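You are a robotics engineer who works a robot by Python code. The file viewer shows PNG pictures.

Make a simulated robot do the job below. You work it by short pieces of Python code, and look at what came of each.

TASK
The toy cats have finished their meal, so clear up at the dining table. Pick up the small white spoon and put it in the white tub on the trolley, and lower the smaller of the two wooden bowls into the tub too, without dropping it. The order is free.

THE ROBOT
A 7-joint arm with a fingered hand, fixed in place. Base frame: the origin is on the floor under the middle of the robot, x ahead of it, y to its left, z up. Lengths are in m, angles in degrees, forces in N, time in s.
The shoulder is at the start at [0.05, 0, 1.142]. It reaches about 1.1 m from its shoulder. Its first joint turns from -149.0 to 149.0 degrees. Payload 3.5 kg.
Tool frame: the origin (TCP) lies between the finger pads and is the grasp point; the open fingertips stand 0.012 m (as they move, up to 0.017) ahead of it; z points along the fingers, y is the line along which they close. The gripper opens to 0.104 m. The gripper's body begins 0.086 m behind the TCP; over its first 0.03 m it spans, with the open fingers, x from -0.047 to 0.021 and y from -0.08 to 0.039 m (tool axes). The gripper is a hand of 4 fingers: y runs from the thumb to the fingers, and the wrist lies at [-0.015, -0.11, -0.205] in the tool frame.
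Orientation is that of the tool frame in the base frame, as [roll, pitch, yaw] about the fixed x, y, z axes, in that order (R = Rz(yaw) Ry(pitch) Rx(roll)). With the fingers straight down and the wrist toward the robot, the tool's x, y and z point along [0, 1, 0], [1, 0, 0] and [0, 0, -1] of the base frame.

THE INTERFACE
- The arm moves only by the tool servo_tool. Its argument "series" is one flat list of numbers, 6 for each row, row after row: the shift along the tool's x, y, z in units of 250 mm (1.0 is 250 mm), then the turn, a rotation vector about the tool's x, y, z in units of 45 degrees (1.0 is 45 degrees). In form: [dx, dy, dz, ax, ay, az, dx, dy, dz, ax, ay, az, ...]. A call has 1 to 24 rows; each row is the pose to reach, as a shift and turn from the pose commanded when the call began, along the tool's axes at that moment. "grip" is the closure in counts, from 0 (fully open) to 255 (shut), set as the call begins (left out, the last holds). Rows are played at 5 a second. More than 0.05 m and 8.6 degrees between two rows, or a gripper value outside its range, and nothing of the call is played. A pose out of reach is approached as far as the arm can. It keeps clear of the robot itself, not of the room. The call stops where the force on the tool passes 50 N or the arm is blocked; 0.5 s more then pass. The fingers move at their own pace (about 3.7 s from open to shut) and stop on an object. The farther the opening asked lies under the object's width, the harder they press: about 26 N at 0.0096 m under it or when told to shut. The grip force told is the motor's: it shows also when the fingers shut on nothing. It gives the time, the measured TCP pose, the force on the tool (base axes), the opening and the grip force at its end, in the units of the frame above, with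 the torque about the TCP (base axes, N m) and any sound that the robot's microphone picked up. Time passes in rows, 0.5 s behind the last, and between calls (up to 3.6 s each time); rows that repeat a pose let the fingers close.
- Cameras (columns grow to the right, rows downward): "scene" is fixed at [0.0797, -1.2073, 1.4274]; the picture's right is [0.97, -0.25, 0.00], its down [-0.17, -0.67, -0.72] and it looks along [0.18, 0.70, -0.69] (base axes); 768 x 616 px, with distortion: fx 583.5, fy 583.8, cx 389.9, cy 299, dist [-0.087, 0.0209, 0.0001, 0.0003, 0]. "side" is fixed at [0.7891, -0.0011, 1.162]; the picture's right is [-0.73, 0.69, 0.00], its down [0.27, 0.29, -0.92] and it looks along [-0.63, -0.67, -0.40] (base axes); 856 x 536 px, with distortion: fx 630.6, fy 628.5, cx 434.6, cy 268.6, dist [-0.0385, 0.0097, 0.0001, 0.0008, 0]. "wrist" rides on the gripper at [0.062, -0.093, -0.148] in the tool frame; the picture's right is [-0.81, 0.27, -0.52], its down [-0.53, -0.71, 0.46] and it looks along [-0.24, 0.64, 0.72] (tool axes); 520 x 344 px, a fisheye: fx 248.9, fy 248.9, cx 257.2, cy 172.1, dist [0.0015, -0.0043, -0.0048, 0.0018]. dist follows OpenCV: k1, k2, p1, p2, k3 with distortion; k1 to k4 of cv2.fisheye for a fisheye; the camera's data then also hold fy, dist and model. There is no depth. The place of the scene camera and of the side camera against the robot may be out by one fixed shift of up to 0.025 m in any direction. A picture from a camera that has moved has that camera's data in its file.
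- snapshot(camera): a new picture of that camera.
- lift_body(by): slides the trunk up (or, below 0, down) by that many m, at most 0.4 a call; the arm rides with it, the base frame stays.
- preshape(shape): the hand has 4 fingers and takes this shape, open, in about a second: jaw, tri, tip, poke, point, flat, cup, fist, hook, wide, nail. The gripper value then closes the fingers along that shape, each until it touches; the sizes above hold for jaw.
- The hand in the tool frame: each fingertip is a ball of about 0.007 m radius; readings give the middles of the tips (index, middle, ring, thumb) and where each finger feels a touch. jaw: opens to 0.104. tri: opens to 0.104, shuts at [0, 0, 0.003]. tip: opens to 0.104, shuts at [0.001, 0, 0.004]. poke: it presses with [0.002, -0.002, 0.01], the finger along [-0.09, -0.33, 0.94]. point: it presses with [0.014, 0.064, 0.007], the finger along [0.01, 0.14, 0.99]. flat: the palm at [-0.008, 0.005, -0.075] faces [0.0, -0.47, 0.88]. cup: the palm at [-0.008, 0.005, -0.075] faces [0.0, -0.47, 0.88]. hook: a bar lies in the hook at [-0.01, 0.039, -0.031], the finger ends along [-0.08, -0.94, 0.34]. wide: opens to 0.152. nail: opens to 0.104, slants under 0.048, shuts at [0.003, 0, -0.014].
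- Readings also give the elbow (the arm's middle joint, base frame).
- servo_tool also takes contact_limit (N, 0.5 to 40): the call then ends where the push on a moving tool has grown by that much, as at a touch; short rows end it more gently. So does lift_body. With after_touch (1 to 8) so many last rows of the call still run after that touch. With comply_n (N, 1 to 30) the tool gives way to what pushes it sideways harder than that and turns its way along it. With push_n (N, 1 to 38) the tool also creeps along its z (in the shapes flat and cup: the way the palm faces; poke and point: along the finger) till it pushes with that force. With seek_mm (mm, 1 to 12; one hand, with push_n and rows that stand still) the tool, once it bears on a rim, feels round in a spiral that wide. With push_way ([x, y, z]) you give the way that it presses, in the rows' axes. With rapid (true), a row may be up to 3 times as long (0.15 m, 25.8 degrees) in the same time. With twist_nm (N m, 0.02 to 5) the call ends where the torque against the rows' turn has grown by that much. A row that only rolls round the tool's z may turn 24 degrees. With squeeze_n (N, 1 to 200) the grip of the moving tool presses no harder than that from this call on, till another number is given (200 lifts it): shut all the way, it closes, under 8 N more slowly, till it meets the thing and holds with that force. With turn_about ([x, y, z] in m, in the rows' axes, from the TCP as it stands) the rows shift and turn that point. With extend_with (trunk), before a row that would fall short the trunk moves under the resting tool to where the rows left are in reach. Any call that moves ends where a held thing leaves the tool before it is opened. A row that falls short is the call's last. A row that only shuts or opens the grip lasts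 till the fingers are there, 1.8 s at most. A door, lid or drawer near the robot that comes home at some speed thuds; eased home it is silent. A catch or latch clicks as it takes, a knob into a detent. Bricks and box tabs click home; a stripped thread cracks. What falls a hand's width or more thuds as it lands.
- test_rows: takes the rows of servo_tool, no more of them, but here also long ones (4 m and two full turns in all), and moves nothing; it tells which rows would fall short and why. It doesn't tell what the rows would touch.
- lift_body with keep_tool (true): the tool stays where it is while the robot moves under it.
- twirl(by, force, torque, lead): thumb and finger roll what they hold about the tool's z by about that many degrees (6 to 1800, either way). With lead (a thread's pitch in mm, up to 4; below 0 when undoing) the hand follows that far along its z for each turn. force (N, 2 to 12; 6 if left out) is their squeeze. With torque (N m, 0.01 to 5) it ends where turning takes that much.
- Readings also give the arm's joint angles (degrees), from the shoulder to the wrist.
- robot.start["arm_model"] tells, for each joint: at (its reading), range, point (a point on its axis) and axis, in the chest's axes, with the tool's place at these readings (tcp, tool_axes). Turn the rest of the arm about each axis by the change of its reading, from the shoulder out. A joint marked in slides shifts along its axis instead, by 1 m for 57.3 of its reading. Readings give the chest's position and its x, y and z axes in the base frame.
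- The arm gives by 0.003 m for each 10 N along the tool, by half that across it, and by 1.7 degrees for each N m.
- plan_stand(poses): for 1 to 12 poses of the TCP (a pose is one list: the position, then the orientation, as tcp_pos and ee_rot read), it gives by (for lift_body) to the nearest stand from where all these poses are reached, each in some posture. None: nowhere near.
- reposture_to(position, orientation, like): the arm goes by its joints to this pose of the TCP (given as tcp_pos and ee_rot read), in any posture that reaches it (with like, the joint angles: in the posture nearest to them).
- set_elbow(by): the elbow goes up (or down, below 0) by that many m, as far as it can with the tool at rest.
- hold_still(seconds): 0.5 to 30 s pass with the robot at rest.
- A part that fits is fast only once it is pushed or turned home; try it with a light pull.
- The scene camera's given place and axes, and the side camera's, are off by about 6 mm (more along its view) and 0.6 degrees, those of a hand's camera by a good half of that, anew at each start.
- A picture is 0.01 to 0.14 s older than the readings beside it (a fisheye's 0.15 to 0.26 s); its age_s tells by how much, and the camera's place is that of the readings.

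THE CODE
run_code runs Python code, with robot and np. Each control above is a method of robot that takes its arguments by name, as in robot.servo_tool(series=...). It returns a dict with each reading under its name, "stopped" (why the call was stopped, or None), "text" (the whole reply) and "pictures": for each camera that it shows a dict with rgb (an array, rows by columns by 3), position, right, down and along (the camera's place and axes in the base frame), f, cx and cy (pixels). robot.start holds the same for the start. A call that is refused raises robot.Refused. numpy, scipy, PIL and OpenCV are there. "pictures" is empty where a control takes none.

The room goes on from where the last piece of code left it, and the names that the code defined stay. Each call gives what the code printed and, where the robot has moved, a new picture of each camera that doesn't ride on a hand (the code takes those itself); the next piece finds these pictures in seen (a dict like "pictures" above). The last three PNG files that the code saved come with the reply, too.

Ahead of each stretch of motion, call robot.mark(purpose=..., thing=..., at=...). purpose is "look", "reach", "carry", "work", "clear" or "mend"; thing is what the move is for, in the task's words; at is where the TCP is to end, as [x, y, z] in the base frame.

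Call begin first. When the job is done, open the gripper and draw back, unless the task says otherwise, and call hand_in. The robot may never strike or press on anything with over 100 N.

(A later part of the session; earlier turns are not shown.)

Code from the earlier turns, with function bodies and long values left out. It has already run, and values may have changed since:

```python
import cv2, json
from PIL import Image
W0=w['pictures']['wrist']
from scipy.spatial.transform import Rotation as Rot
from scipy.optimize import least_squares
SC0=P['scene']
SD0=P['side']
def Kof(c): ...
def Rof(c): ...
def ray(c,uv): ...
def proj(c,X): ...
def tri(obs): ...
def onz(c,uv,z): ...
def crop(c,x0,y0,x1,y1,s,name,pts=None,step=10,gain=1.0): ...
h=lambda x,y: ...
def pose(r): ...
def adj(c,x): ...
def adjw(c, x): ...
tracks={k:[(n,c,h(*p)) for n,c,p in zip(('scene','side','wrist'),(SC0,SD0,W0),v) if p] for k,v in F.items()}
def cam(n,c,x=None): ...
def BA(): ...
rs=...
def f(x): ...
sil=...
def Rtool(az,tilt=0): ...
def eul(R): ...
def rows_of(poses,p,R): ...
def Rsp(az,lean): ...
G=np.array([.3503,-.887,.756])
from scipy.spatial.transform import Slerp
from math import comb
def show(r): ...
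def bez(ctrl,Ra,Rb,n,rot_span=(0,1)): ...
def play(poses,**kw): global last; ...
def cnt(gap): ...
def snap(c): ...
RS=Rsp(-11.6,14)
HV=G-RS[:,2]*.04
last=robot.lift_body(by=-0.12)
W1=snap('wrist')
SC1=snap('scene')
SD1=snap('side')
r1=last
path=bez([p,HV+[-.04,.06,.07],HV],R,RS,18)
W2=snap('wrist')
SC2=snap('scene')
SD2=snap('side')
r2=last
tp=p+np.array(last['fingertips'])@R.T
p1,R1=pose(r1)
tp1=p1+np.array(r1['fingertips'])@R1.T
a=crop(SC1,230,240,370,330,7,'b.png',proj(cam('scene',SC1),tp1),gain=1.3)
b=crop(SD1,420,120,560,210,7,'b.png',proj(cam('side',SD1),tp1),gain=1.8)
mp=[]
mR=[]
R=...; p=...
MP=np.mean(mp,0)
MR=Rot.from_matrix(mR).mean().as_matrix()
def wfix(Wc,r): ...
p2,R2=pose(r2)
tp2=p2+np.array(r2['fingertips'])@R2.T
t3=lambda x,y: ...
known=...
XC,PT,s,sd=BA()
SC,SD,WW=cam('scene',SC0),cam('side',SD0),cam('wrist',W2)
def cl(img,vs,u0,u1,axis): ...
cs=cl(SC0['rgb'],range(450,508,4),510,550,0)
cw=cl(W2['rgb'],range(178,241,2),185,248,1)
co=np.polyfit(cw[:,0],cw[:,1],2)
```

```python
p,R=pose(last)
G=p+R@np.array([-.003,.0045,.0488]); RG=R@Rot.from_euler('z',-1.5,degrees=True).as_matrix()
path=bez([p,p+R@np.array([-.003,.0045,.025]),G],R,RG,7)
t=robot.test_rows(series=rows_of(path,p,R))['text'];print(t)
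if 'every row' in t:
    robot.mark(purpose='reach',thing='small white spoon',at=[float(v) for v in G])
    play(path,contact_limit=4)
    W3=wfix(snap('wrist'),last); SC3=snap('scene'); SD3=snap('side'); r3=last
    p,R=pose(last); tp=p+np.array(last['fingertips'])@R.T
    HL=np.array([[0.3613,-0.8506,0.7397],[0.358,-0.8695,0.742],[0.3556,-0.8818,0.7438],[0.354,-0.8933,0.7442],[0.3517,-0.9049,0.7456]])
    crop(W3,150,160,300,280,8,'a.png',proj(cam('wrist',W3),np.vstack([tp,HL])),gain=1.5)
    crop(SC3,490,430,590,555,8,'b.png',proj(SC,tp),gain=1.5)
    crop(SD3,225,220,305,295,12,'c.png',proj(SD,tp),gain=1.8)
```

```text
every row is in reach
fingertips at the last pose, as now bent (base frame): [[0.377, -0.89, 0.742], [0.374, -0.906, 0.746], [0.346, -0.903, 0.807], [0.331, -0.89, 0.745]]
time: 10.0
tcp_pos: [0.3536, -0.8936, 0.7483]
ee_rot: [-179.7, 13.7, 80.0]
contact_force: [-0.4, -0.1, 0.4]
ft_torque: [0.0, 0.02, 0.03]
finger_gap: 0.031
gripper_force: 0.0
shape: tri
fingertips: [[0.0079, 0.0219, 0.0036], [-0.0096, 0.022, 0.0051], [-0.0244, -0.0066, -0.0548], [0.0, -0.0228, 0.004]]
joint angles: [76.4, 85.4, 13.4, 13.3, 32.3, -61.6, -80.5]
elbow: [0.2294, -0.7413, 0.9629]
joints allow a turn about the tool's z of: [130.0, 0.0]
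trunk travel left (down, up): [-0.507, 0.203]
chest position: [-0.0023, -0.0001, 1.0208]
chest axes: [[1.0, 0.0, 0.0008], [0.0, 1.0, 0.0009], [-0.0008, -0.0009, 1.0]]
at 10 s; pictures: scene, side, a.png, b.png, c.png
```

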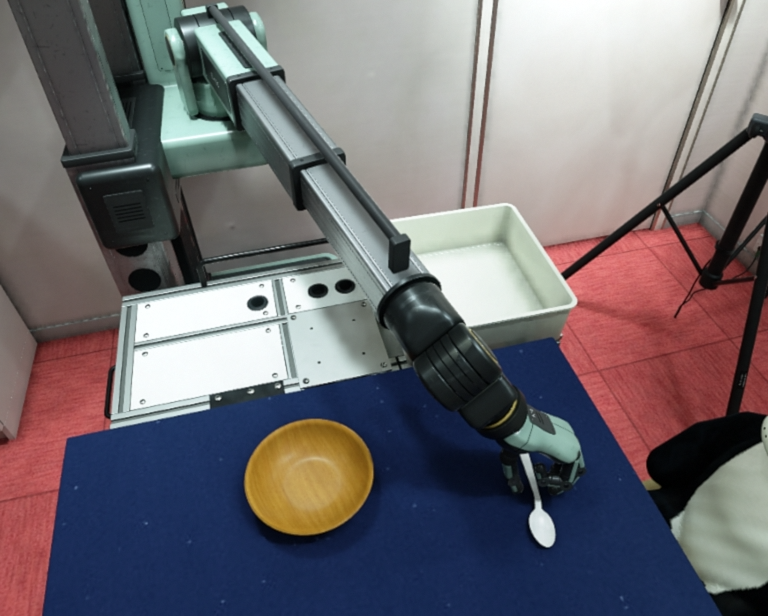

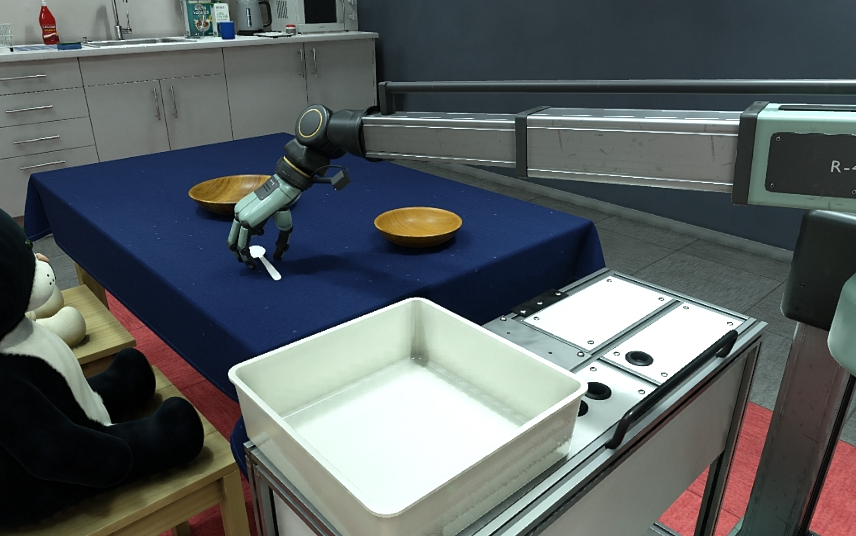

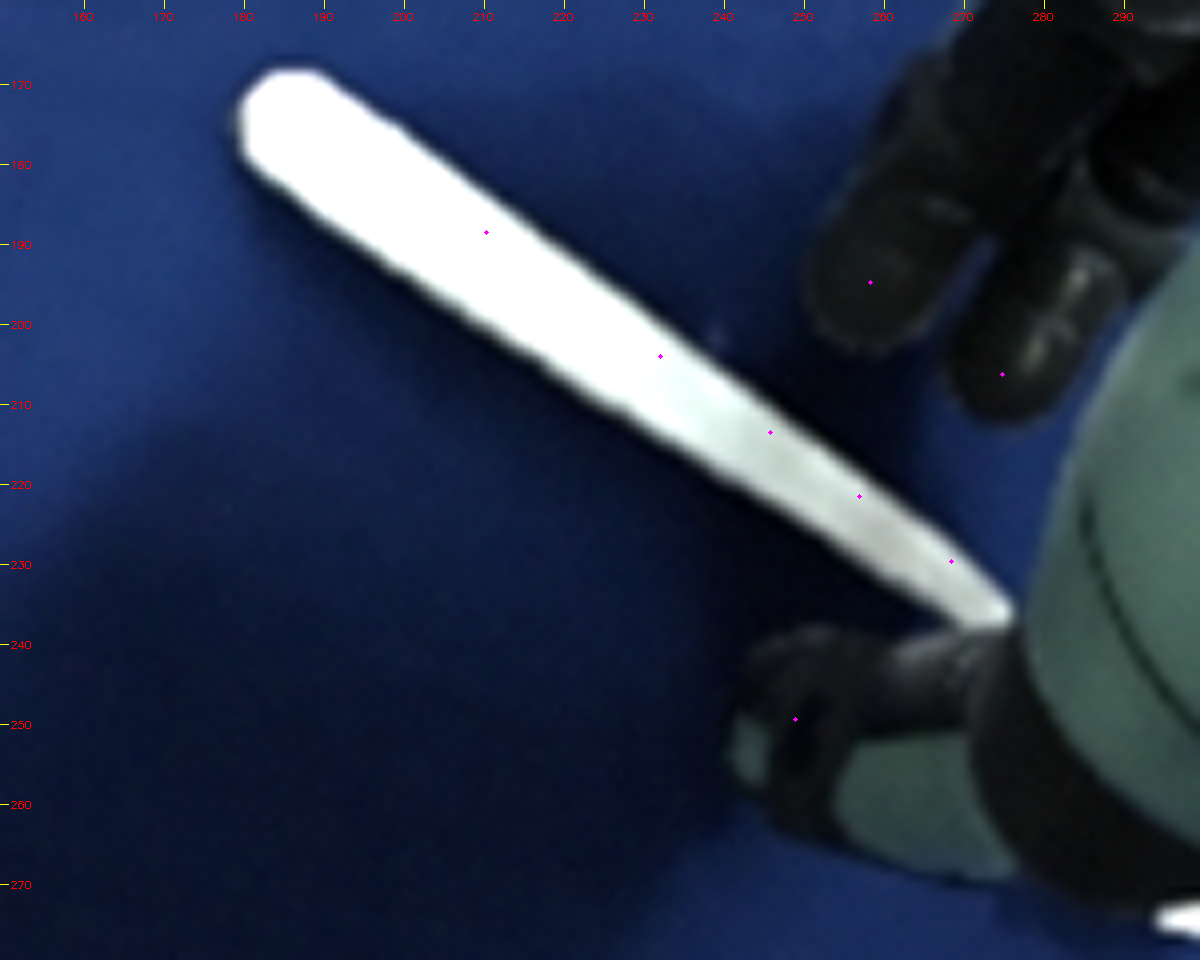

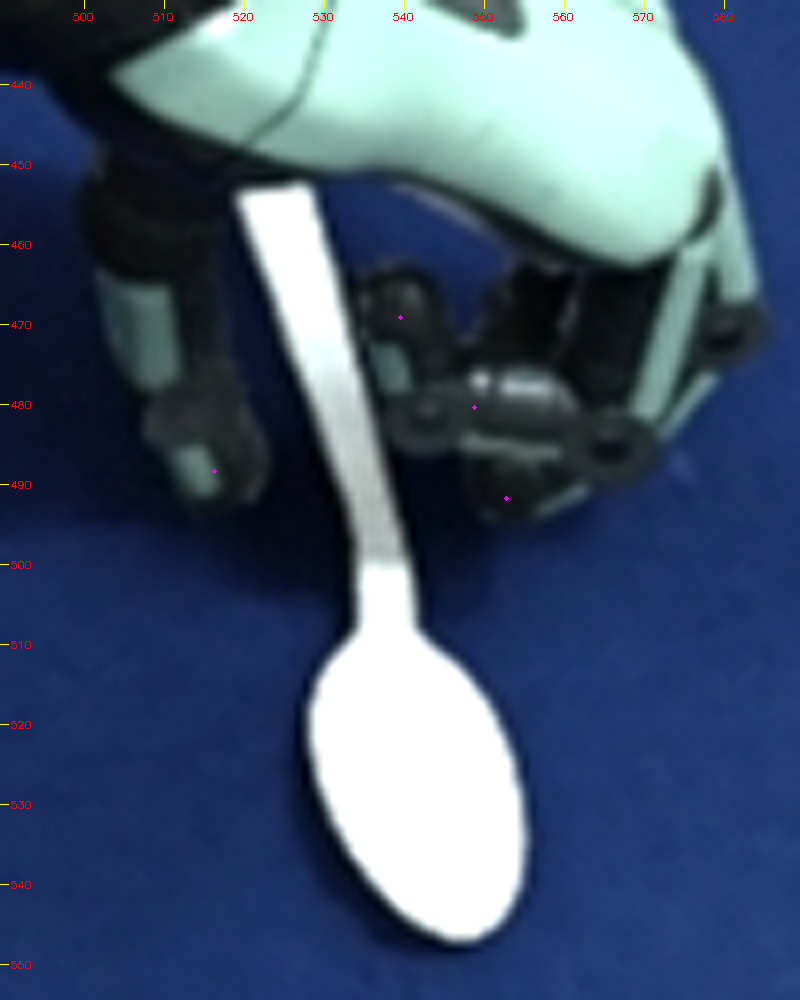

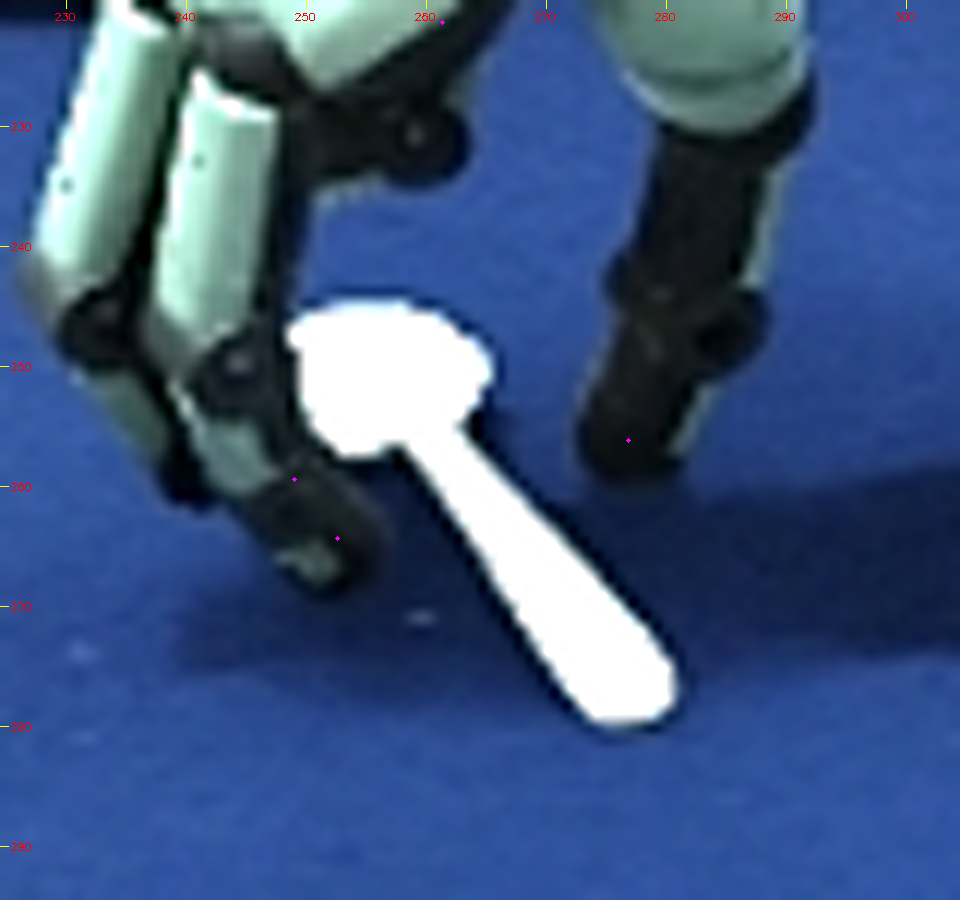

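```python
WW=cam('wrist',W3); p3,R3=pose(r3)
cw=cl(W3['rgb'],range(192,268,2),160,238,1); co=np.polyfit(cw[:,0],cw[:,1],2)
for uu,vv,wd in cs[3:12]:
    zs=np.linspace(.725,.77,300); X=np.array([onz(SC,np.array([uu,vv]),z) for z in zs]); q=proj(WW,X); er=q[:,1]-np.polyval(co,q[:,0]); i=np.abs(er).argmin()
    print(vv,X[i].round(4),(R3.T@(X[i]-p3)).round(4),proj(SD,X[i]).round(1))
print(proj(WW,PT['speck1']),proj(WW,PT['spoon_end']))
print(tri([(WW,np.array([239,201.5])),(SC,np.array([539.8,480.]))]))
```

```text
462.0 [ 0.3631 -0.8531  0.7327] [0.0441 0.0024 0.0053] [272.  274.5]
466.0 [ 0.362  -0.8595  0.7336] [0.0375 0.0024 0.006 ] [270.5 272.6]
470.0 [ 0.3609 -0.8659  0.7345] [0.031  0.0024 0.0066] [269.1 270.8]
474.0 [ 0.3594 -0.8724  0.736 ] [0.0242 0.002  0.0068] [267.8 268.5]
478.0 [ 0.3583 -0.8786  0.7367] [0.0179 0.0021 0.0075] [266.5 266.9]
482.0 [ 0.3575 -0.8844  0.737 ] [0.0121 0.0023 0.0086] [265.1 265.5]
486.0 [ 0.3563 -0.8906  0.7381] [0.0058 0.0022 0.0091] [263.9 263.7]
490.0 [ 0.3549 -0.8967  0.7393] [-0.0006  0.0019  0.0094] [262.7 261.8]
494.0 [ 0.3537 -0.9026  0.7402] [-0.0066  0.0018  0.0099] [261.5 260.1]
[239.20012629 200.02902747] [180.6812914  167.69165956]
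(array([ 0.36934894, -0.88201943,  0.73163057]), [array([ 0.2, -0.6]), array([-0.3,  0.2])])
at 10 s; pictures: none, as the robot has not moved
```

```python
p,R=pose(last); G=p+R@np.array([0.0005,0.0003,.0025])
robot.mark(purpose='reach',thing='small white spoon',at=[float(v) for v in G])
play([(G,R)]*8,grip=255,squeeze_n=8)
def look_spoon():
    global Wn,SCn,SDn
    Wn=wfix(snap('wrist'),last); SCn=snap('scene'); SDn=snap('side')
    p,R=pose(last)
    crop(Wn,150,140,330,300,6,'a.png',gain=1.2)
    for c,cc,nm in ((SCn,SC,'b.png'),(SDn,SD,'c.png')):
        u,v=proj(cc,p).astype(int); crop(c,max(u-75,0),max(v-75,0),u+75,v+75,6,nm,gain=1.2)
look_spoon()
```

```text
time: 12.2
tcp_pos: [0.3555, -0.8942, 0.745]
ee_rot: [-179.7, 13.7, 80.1]
contact_force: [0.3, -0.5, -0.5]
mean force: [0.14, -0.08, 0.33]
ft_torque: [-0.01, 0.01, 0.0]
finger_gap: 0.0008
gripper_force: 8.2
shape: tri
fingertips: [[0.0089, 0.0071, 0.0041], [-0.0088, 0.0078, 0.0043], [-0.0254, -0.0066, -0.0616], [-0.0005, -0.0066, 0.0013]]
touch: [[0.0093, 0.0022, 0.0039], [-0.0091, 0.0022, 0.0037], -, [0.0, -0.0012, 0.0029]]
joint angles: [76.4, 85.3, 13.4, 13.4, 32.4, -61.5, -80.7]
elbow: [0.2279, -0.7454, 0.9579]
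joints allow a turn about the tool's z of: [130.0, 0.0]
trunk travel left (down, up): [-0.507, 0.203]
chest position: [-0.0023, -0.0001, 1.0208]
chest axes: [[1.0, 0.0, 0.0008], [0.0, 1.0, 0.0009], [-0.0008, -0.0009, 1.0]]
at 12 s; pictures: scene, side, a.png, b.png, c.png
```

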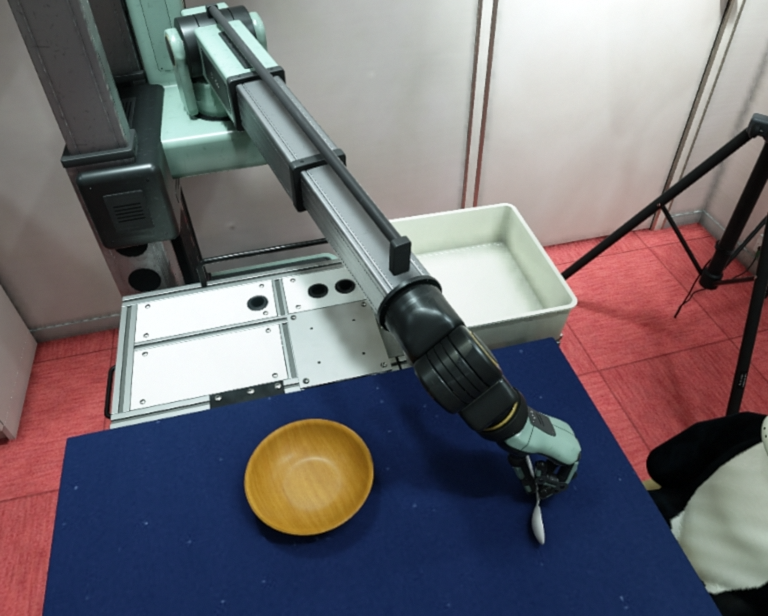

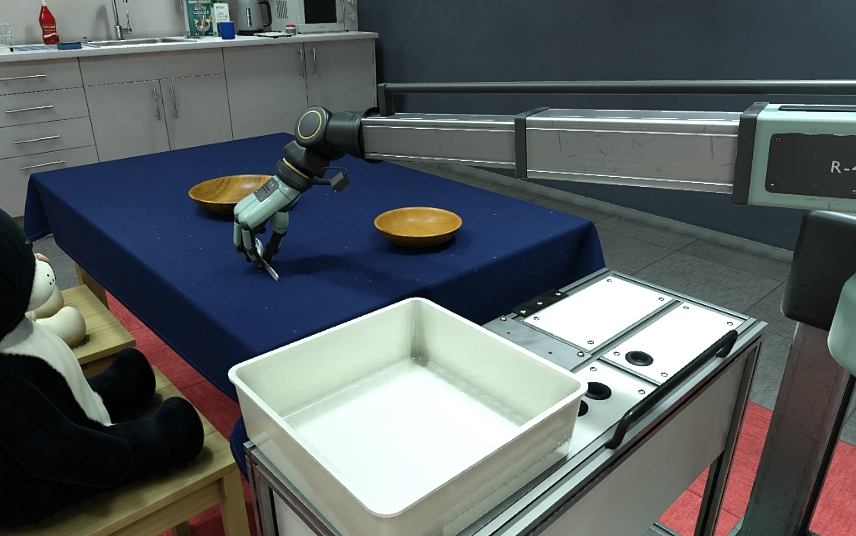

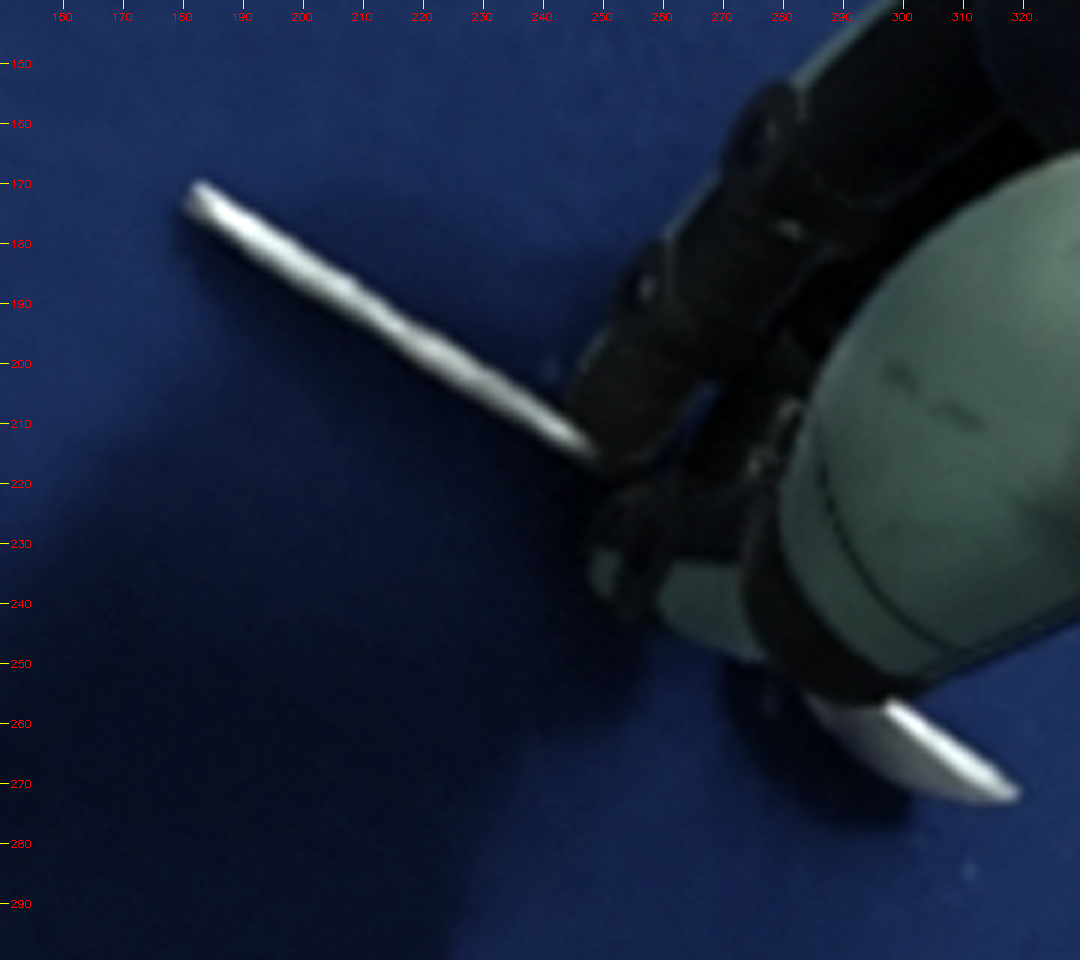

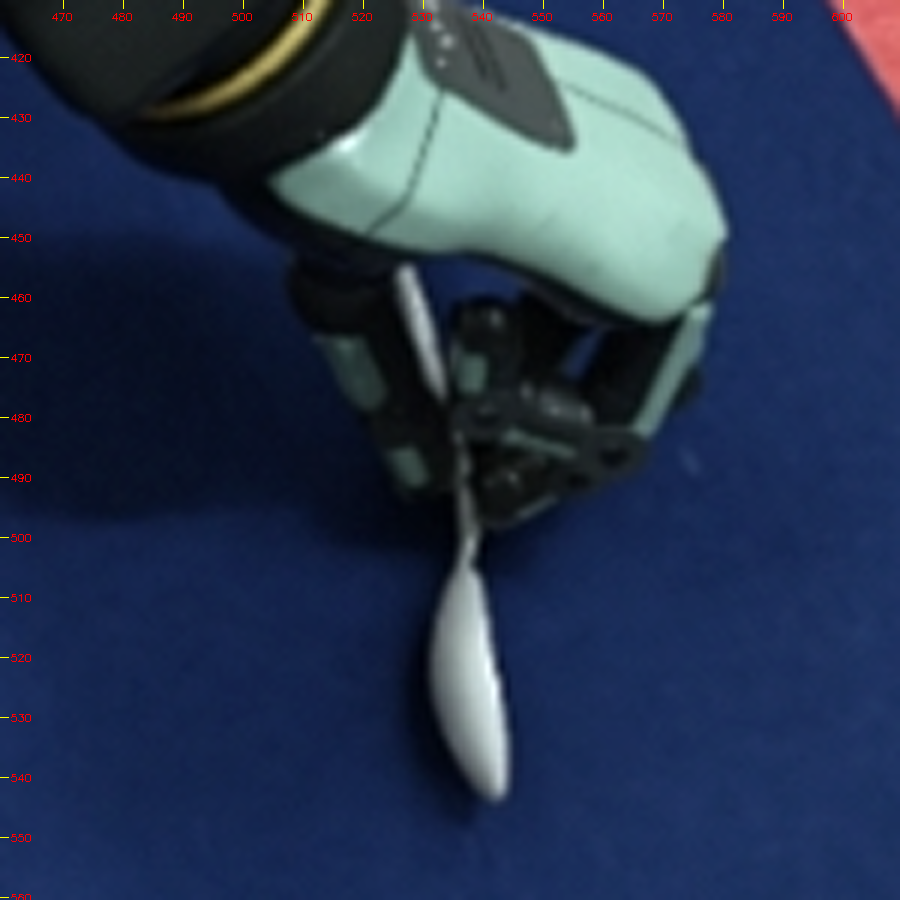

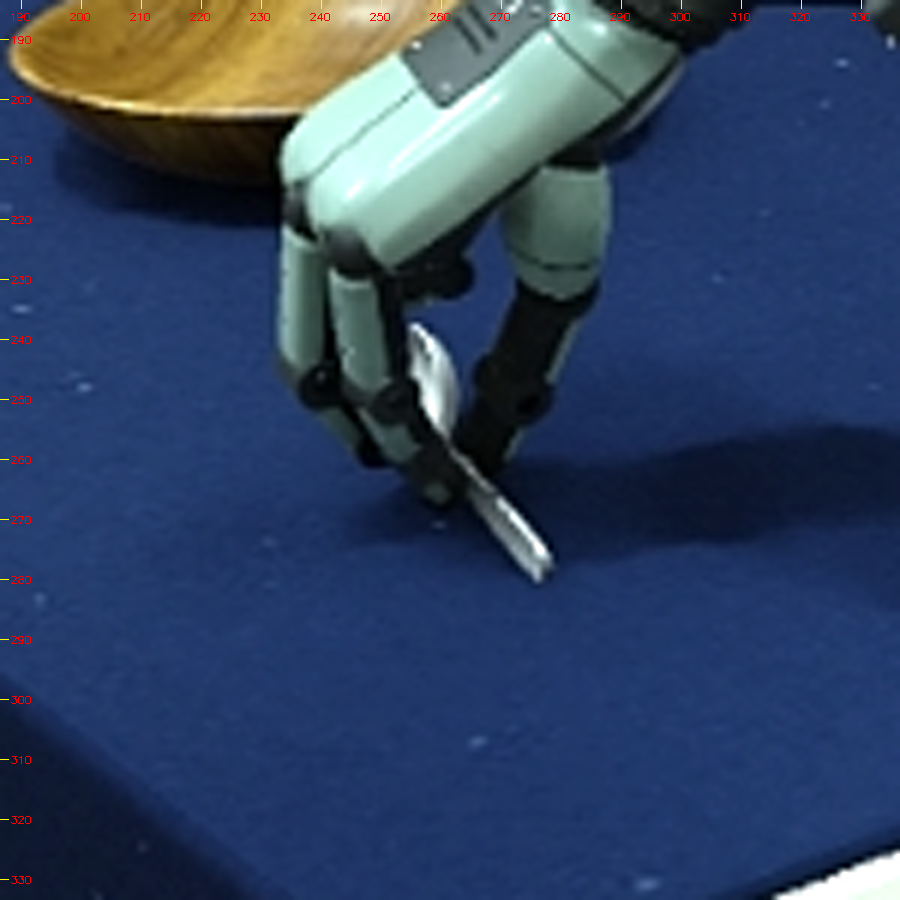

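```python
r4=last
W0c,W1c=cam('wrist',W0),cam('wrist',W1)
TB={}
for k,v,w1 in [('A',((741,450),(1172,768),(186,214)),(286,190)),('B',((1022,407),(765,1033),(337,102)),(552,47)),('C',((1152,607),(458,745),(517,222)),(850,252)),('D',((815,671),(835,594),(423,386)),(722,489)),
  ('fB',((1003,485),None,(326,155)),(523,141)),('fC',(None,None,(474,258)),(779,310))]:
    o=[(c,h(*p)) for c,p in zip((SC,SD,W0c),v) if p]+[(W1c,t3(*w1))]
    TB[k]=tri(o)[0]; print(k,TB[k].round(4),tri(o)[1])
zr=np.mean([TB[k][2] for k in 'ABCD'])
print('inner rim',onz(SD,np.array([h(472,745),h(610,885),h(765,1026),h(970,895),h(1163,768),h(1000,683),h(835,601),h(650,672)]),zr+.001).round(3))
print('floor',onz(SC,np.array([h(790,521),h(900,503),h(1003,487),h(1045,552),h(1085,614)]),.663).round(3), onz(SD,np.array([h(570,836),h(700,775),h(832,718),h(930,775),h(1030,840)]),.663).round(3))
```

```text
A [ 0.2758 -0.3099  0.7483] [array([ 0.2, -0.4]), array([-0.1,  0.4]), array([-0.3,  1.6]), array([ 0.3, -1.5])]
B [ 0.5645 -0.3134  0.7453] [array([-0.5,  0.9]), array([2.1, 1.5]), array([ 0.7, -0. ]), array([ 0.4, -0.8])]
C [ 0.5566 -0.6118  0.7463] [array([0.3, 2. ]), array([ 0.5, -0.5]), array([-0.6,  0.7]), array([ 0.4, -2. ])]
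D [ 0.267  -0.6044  0.7485] [array([-0. , -0.5]), array([0.3, 0.6]), array([0.3, 0.1]), array([0.3, 0.2])]
fB [ 0.5494 -0.3294  0.6608] [array([0.1, 0.6]), array([-0.6,  0.7]), array([ 0.5, -1.2])]
fC [ 0.5428 -0.5976  0.6626] [array([0.4, 0.4]), array([-0.5, -0.4])]
inner rim [[ 0.553 -0.603  0.748]
 [ 0.562 -0.441  0.748]
 [ 0.564 -0.317  0.748]
 [ 0.438 -0.315  0.748]
 [ 0.279 -0.314  0.748]
 [ 0.274 -0.44   0.748]
 [ 0.273 -0.598  0.748]
 [ 0.428 -0.603  0.748]]
floor [[ 0.319 -0.328  0.663]
 [ 0.435 -0.33   0.663]
 [ 0.547 -0.333  0.663]
 [ 0.549 -0.438  0.663]
 [ 0.55  -0.528  0.663]] [[ 0.503 -0.593  0.663]
 [ 0.403 -0.592  0.663]
 [ 0.289 -0.585  0.663]
 [ 0.289 -0.485  0.663]
 [ 0.295 -0.393  0.663]]
at 12 s; pictures: none, as the robot has not moved
```

```python
p,R=pose(last); RP=Rsp(0,13.7); T=np.array([.482,-.495,.697])
path=bez([p,p+[0,.008,.10],p+[0.0,.03,.13],[.482,-.495,.84],[.482,-.495,.90],[.482,-.495,.82],T],R,RP,24,rot_span=(.1,.7))
print(np.array([q for q,Q in path]).round(3))
t=robot.test_rows(series=rows_of(path,p,R))['text'];print(t)
assert 'every row' in t and all(q[2]>.80 for q,Q in path if -.72<q[1]<-.51)
robot.mark(purpose='carry',thing='small white spoon',at=[.482,-.495,.674])
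play(path)
look_spoon()
```

```text
[[ 0.356 -0.894  0.748]
 [ 0.356 -0.893  0.755]
 [ 0.356 -0.892  0.768]
 [ 0.356 -0.887  0.784]
 [ 0.359 -0.876  0.803]
 [ 0.364 -0.857  0.819]
 [ 0.372 -0.832  0.832]
 [ 0.381 -0.802  0.84 ]
 [ 0.391 -0.769  0.847]
 [ 0.403 -0.734  0.851]
 [ 0.414 -0.697  0.855]
 [ 0.427 -0.66   0.857]
 [ 0.439 -0.623  0.857]
 [ 0.451 -0.587  0.856]
 [ 0.463 -0.552  0.851]
 [ 0.473 -0.521  0.839]
 [ 0.479 -0.502  0.813]
 [ 0.481 -0.497  0.785]
 [ 0.482 -0.495  0.759]
 [ 0.482 -0.495  0.737]
 [ 0.482 -0.495  0.72 ]
 [ 0.482 -0.495  0.707]
 [ 0.482 -0.495  0.7  ]
 [ 0.482 -0.495  0.697]]
every row is in reach
fingertips at the last pose, as now bent (base frame): [[0.489, -0.487, 0.689], [0.489, -0.504, 0.694], [0.475, -0.504, 0.762], [0.476, -0.495, 0.694]]
time: 17.7
tcp_pos: [0.481, -0.4934, 0.6961]
ee_rot: [-179.9, 14.0, 90.0]
contact_force: [0.2, 0.6, 0.0]
ft_torque: [0.0, -0.05, 0.01]
finger_gap: 0.0007
gripper_force: 8.1
shape: tri
fingertips: [[0.0089, 0.0071, 0.0041], [-0.0088, 0.0078, 0.0043], [-0.0251, -0.0052, -0.0659], [-0.0005, -0.0066, 0.0013]]
touch: [[0.0089, 0.0019, 0.0036], [-0.0087, 0.0022, 0.0046], -, [-0.0005, -0.0012, 0.0028]]
joint angles: [54.9, 77.7, 5.0, 5.0, 30.2, -48.9, -73.8]
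elbow: [0.3162, -0.3777, 0.9204]
joints allow a turn about the tool's z of: [40.0, -130.0]
trunk travel left (down, up): [-0.507, 0.203]
chest position: [-0.0012, 0.0002, 1.021]
chest axes: [[1.0, 0.0, 0.0006], [0.0, 1.0, 0.0003], [-0.0006, -0.0003, 1.0]]
at 18 s; pictures: scene, side, a.png, b.png, c.png
```

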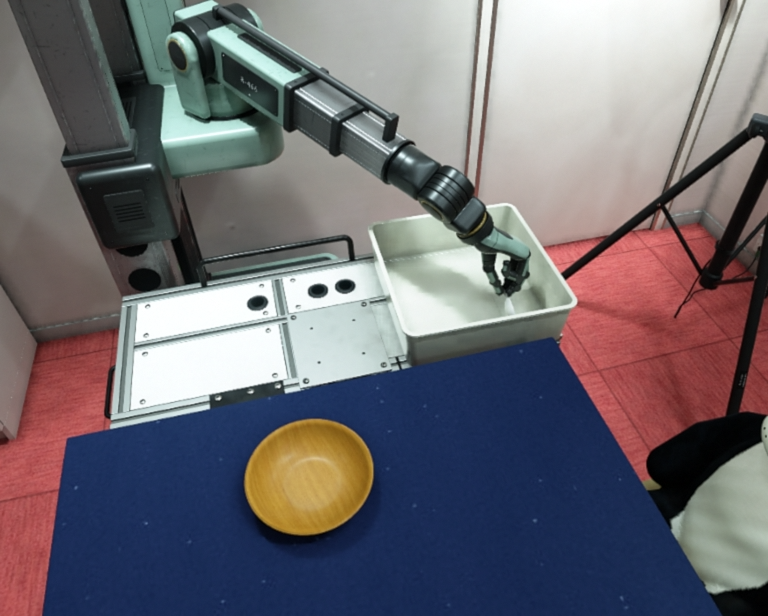

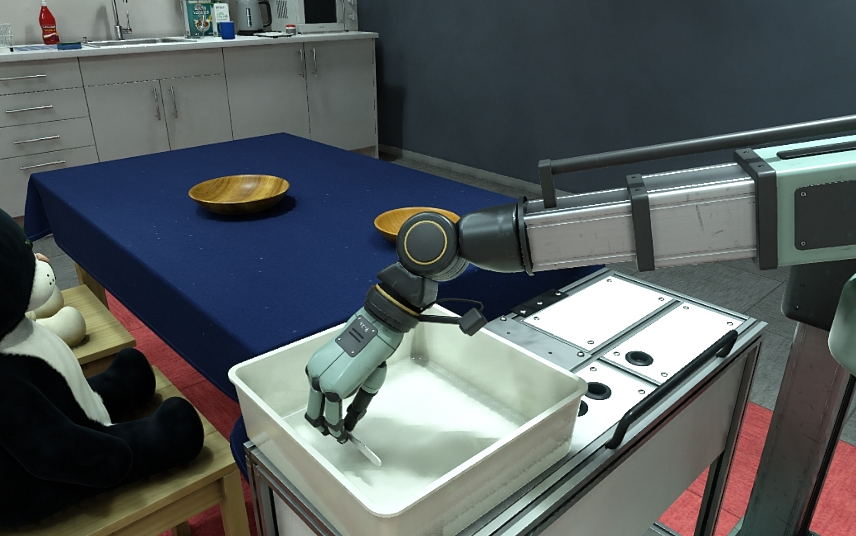

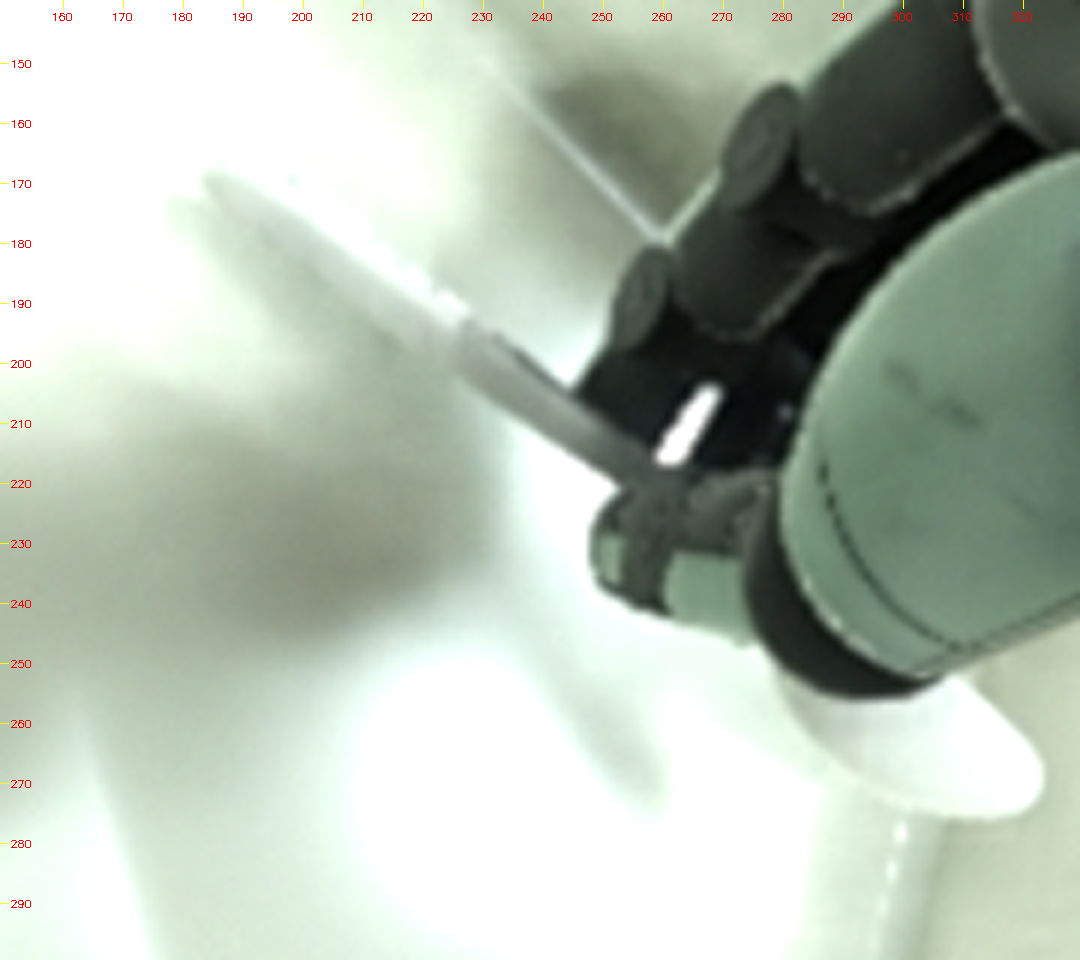

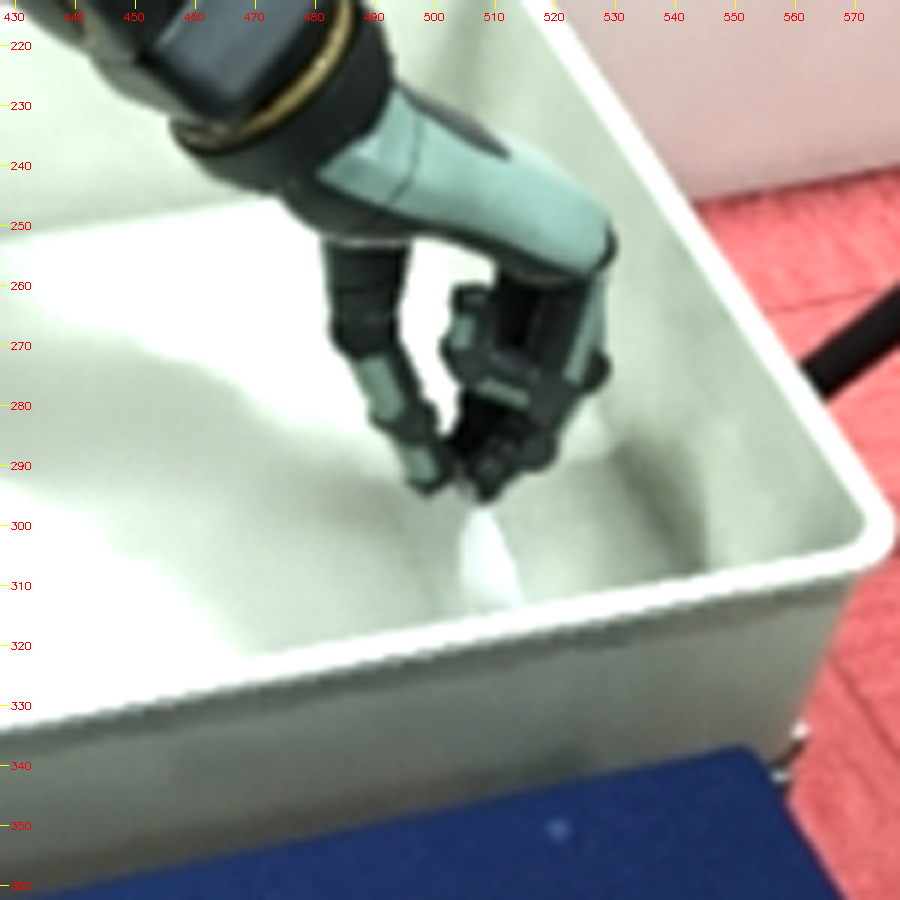

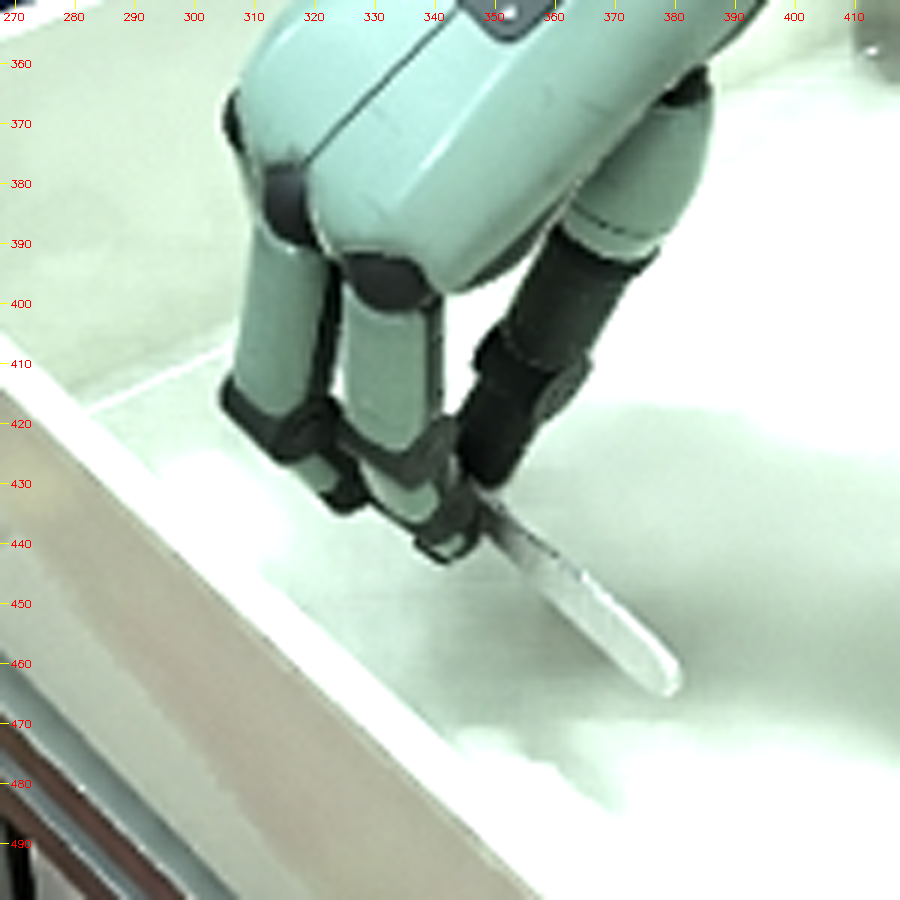

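```python
p,R=pose(last)
robot.mark(purpose='carry',thing='small white spoon',at=[.484,-.494,.674])
dz=[.005,.010,.014,.017,.019,.021,.023,.025,.027,.029,.031]
play([(p+[min(.003,d*.3),0,-d],R) for d in dz],contact_limit=1.5)
look_spoon()
```

```text
time: 20.0
tcp_pos: [0.4852, -0.4953, 0.6744]
ee_rot: [-179.9, 13.9, 90.0]
contact_force: [-0.5, 0.1, -0.7]
ft_torque: [-0.01, 0.01, 0.0]
finger_gap: 0.0007
gripper_force: 7.7
shape: tri
fingertips: [[0.0089, 0.0071, 0.0041], [-0.0088, 0.0078, 0.0043], [-0.0251, -0.0052, -0.0659], [-0.0021, -0.0053, 0.0017]]
touch: [[0.0089, 0.002, 0.0033], [-0.0091, 0.0023, 0.0041], -, [-0.0007, 0.0002, 0.0036]]
joint angles: [54.7, 75.7, 5.2, 5.2, 31.0, -47.1, -74.9]
elbow: [0.3188, -0.3791, 0.9037]
joints allow a turn about the tool's z of: [30.0, -130.0]
trunk travel left (down, up): [-0.507, 0.203]
chest position: [-0.0012, 0.0002, 1.021]
chest axes: [[1.0, 0.0, 0.0006], [0.0, 1.0, 0.0003], [-0.0006, -0.0003, 1.0]]
stopped in row 9: the force on the tool changed by as much as was asked; the commanded pose now lies on the row's line, as far along as the tool got
at 20 s; pictures: scene, side, a.png, b.png, c.png
```

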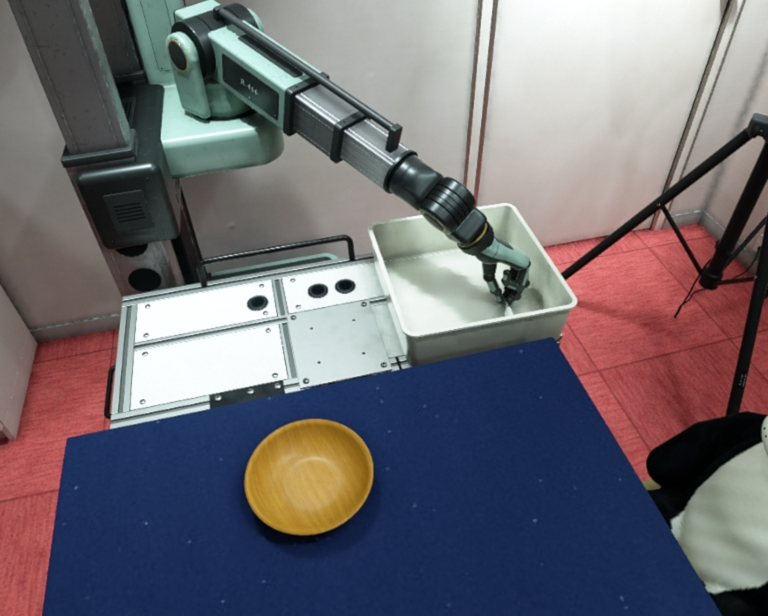

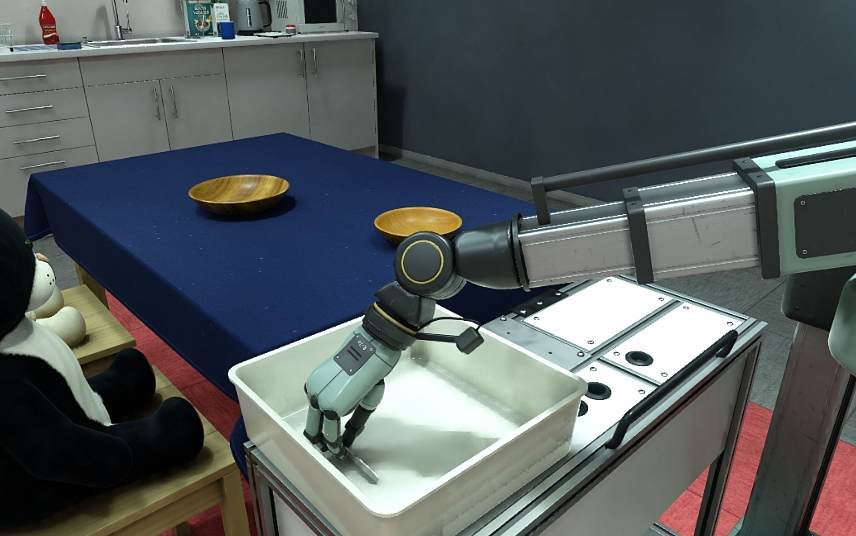

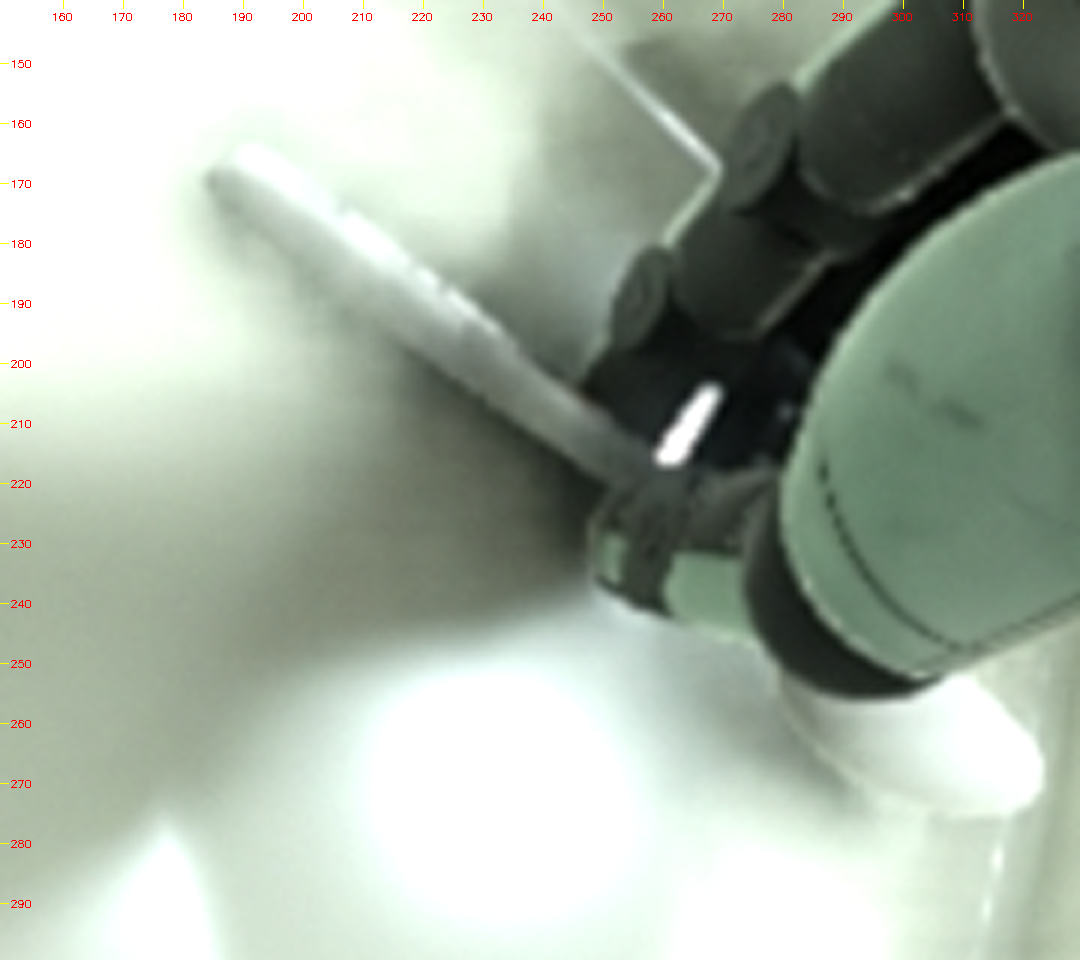

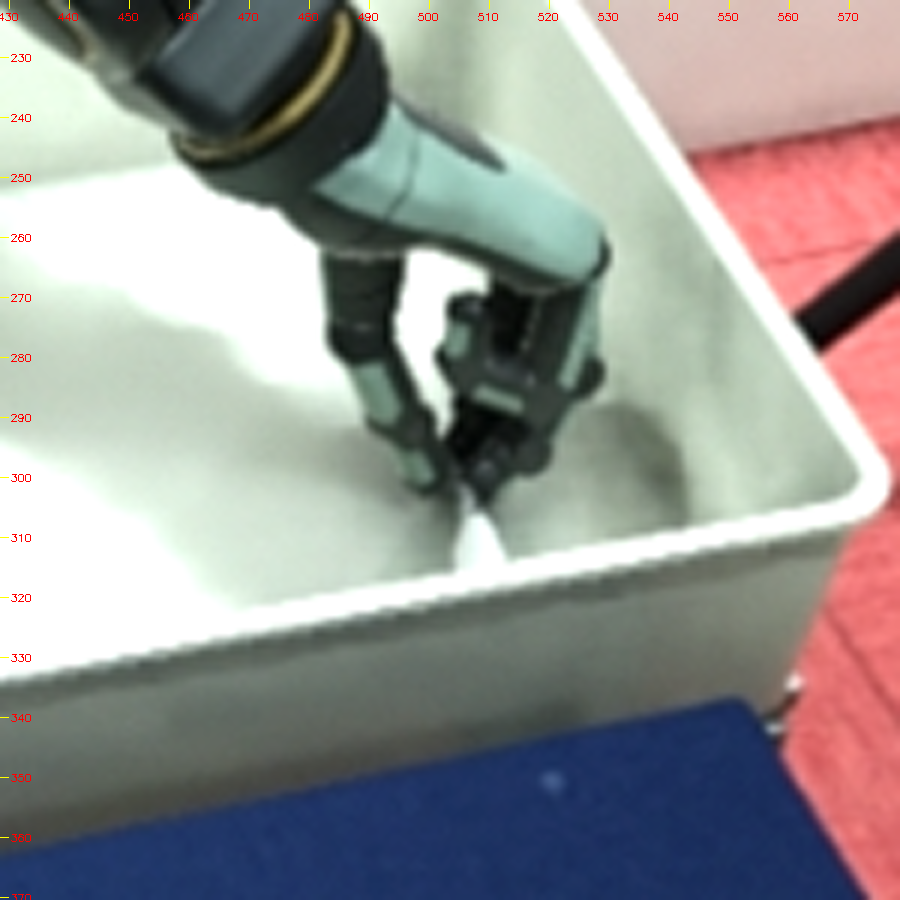

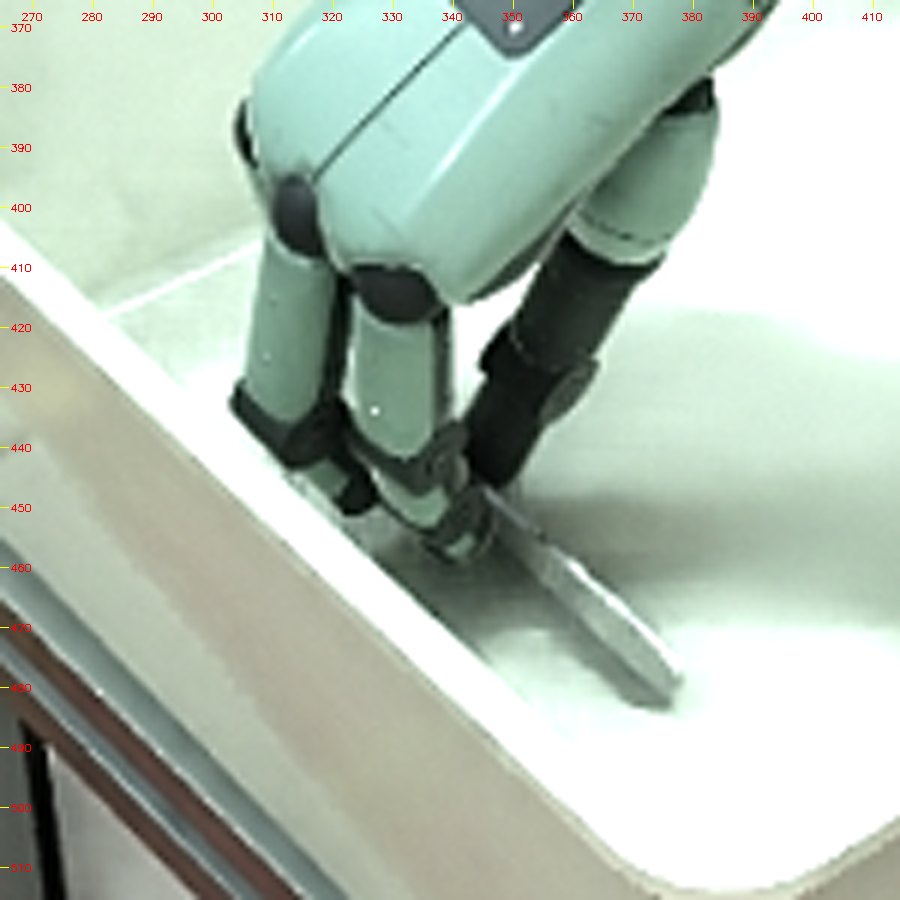

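```python
def contour(c,box,up=4):
    x0,y0,x1,y1=box; im=c['rgb'][y0:y1,x0:x1].astype(np.float32); g=cv2.resize(im[...,0],None,fx=up,fy=up,interpolation=cv2.INTER_CUBIC)
    b=cv2.resize(im[...,0]-im[...,2],None,fx=up,fy=up,interpolation=cv2.INTER_CUBIC)
    m=((g>80)&(b>8)).astype(np.uint8)
    k=max(cv2.findContours(m,cv2.RETR_EXTERNAL,cv2.CHAIN_APPROX_NONE)[0],key=cv2.contourArea).reshape(-1,2)
    return (k+.5)/up-.5+[x0,y0]
cS=contour(SC0,(230,410,390,550))[::40]; cW=contour(W1,(275,268,370,344)); cW=cW[cW[:,1]<340][::20]
def ringd(c,uv,x):
    th=np.linspace(0,2*np.pi,1500); C=np.c_[x[0]+x[3]*np.cos(th),x[1]+x[3]*np.sin(th),np.full_like(th,x[2])]-c['position']
    d=ray(c,uv); dist=np.sqrt(np.maximum((C**2).sum(1)[None]-(d@C.T)**2,0)).min(1)
    sg=np.sign(np.linalg.norm(onz(c,uv,x[2])[:,:2]-x[:2],axis=1)-x[3]); return dist*sg-.0025
for sets in ([(SC,cS),(SD,rs)],[(SC,cS),(W1c,cW)],[(SC,cS),(SD,rs),(W1c,cW)]):
    s=least_squares(lambda x:np.concatenate([ringd(c,uv,x) for c,uv in sets]),[.08,-.813,.766,.078],diff_step=1e-3,x_scale=.01); print(s.x.round(4),s.fun.std())
BW=s.x
for z in np.arange(.7315,.768,.003):
    print(round(z,4),np.linalg.norm(onz(SD,sil,z)[:,:2]-BW[:2],axis=1).min().round(4))
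print('inner flat',[ (z,np.linalg.norm(onz(SC,np.array([[314,457.5],[298,461],[328,460],[308,511],[343,485],[281,486]]),z)[:,:2]-BW[:2],axis=1).round(4)) for z in (.735,.74)])
```

```text
[ 0.0802 -0.8141  0.7677  0.0781] 0.0003881644866003898
[ 0.0802 -0.8133  0.766   0.0781] 0.0004844805417135792
[ 0.08   -0.8133  0.7668  0.0781] 0.0007126788175088656
0.7315 0.0424
0.7345 0.0499
0.7375 0.0547
0.7405 0.0593
0.7435 0.0632
0.7465 0.0666
0.7495 0.0691
0.7525 0.072
0.7555 0.0734
0.7585 0.075
0.7615 0.0775
0.7645 0.0807
0.7675 0.0846
inner flat [(0.735, array([0.0399, 0.0405, 0.0408, 0.0364, 0.0411, 0.0395])), (0.74, array([0.0369, 0.0375, 0.0385, 0.0387, 0.0417, 0.0386]))]
at 20 s; pictures: none, as the robot has not moved
```

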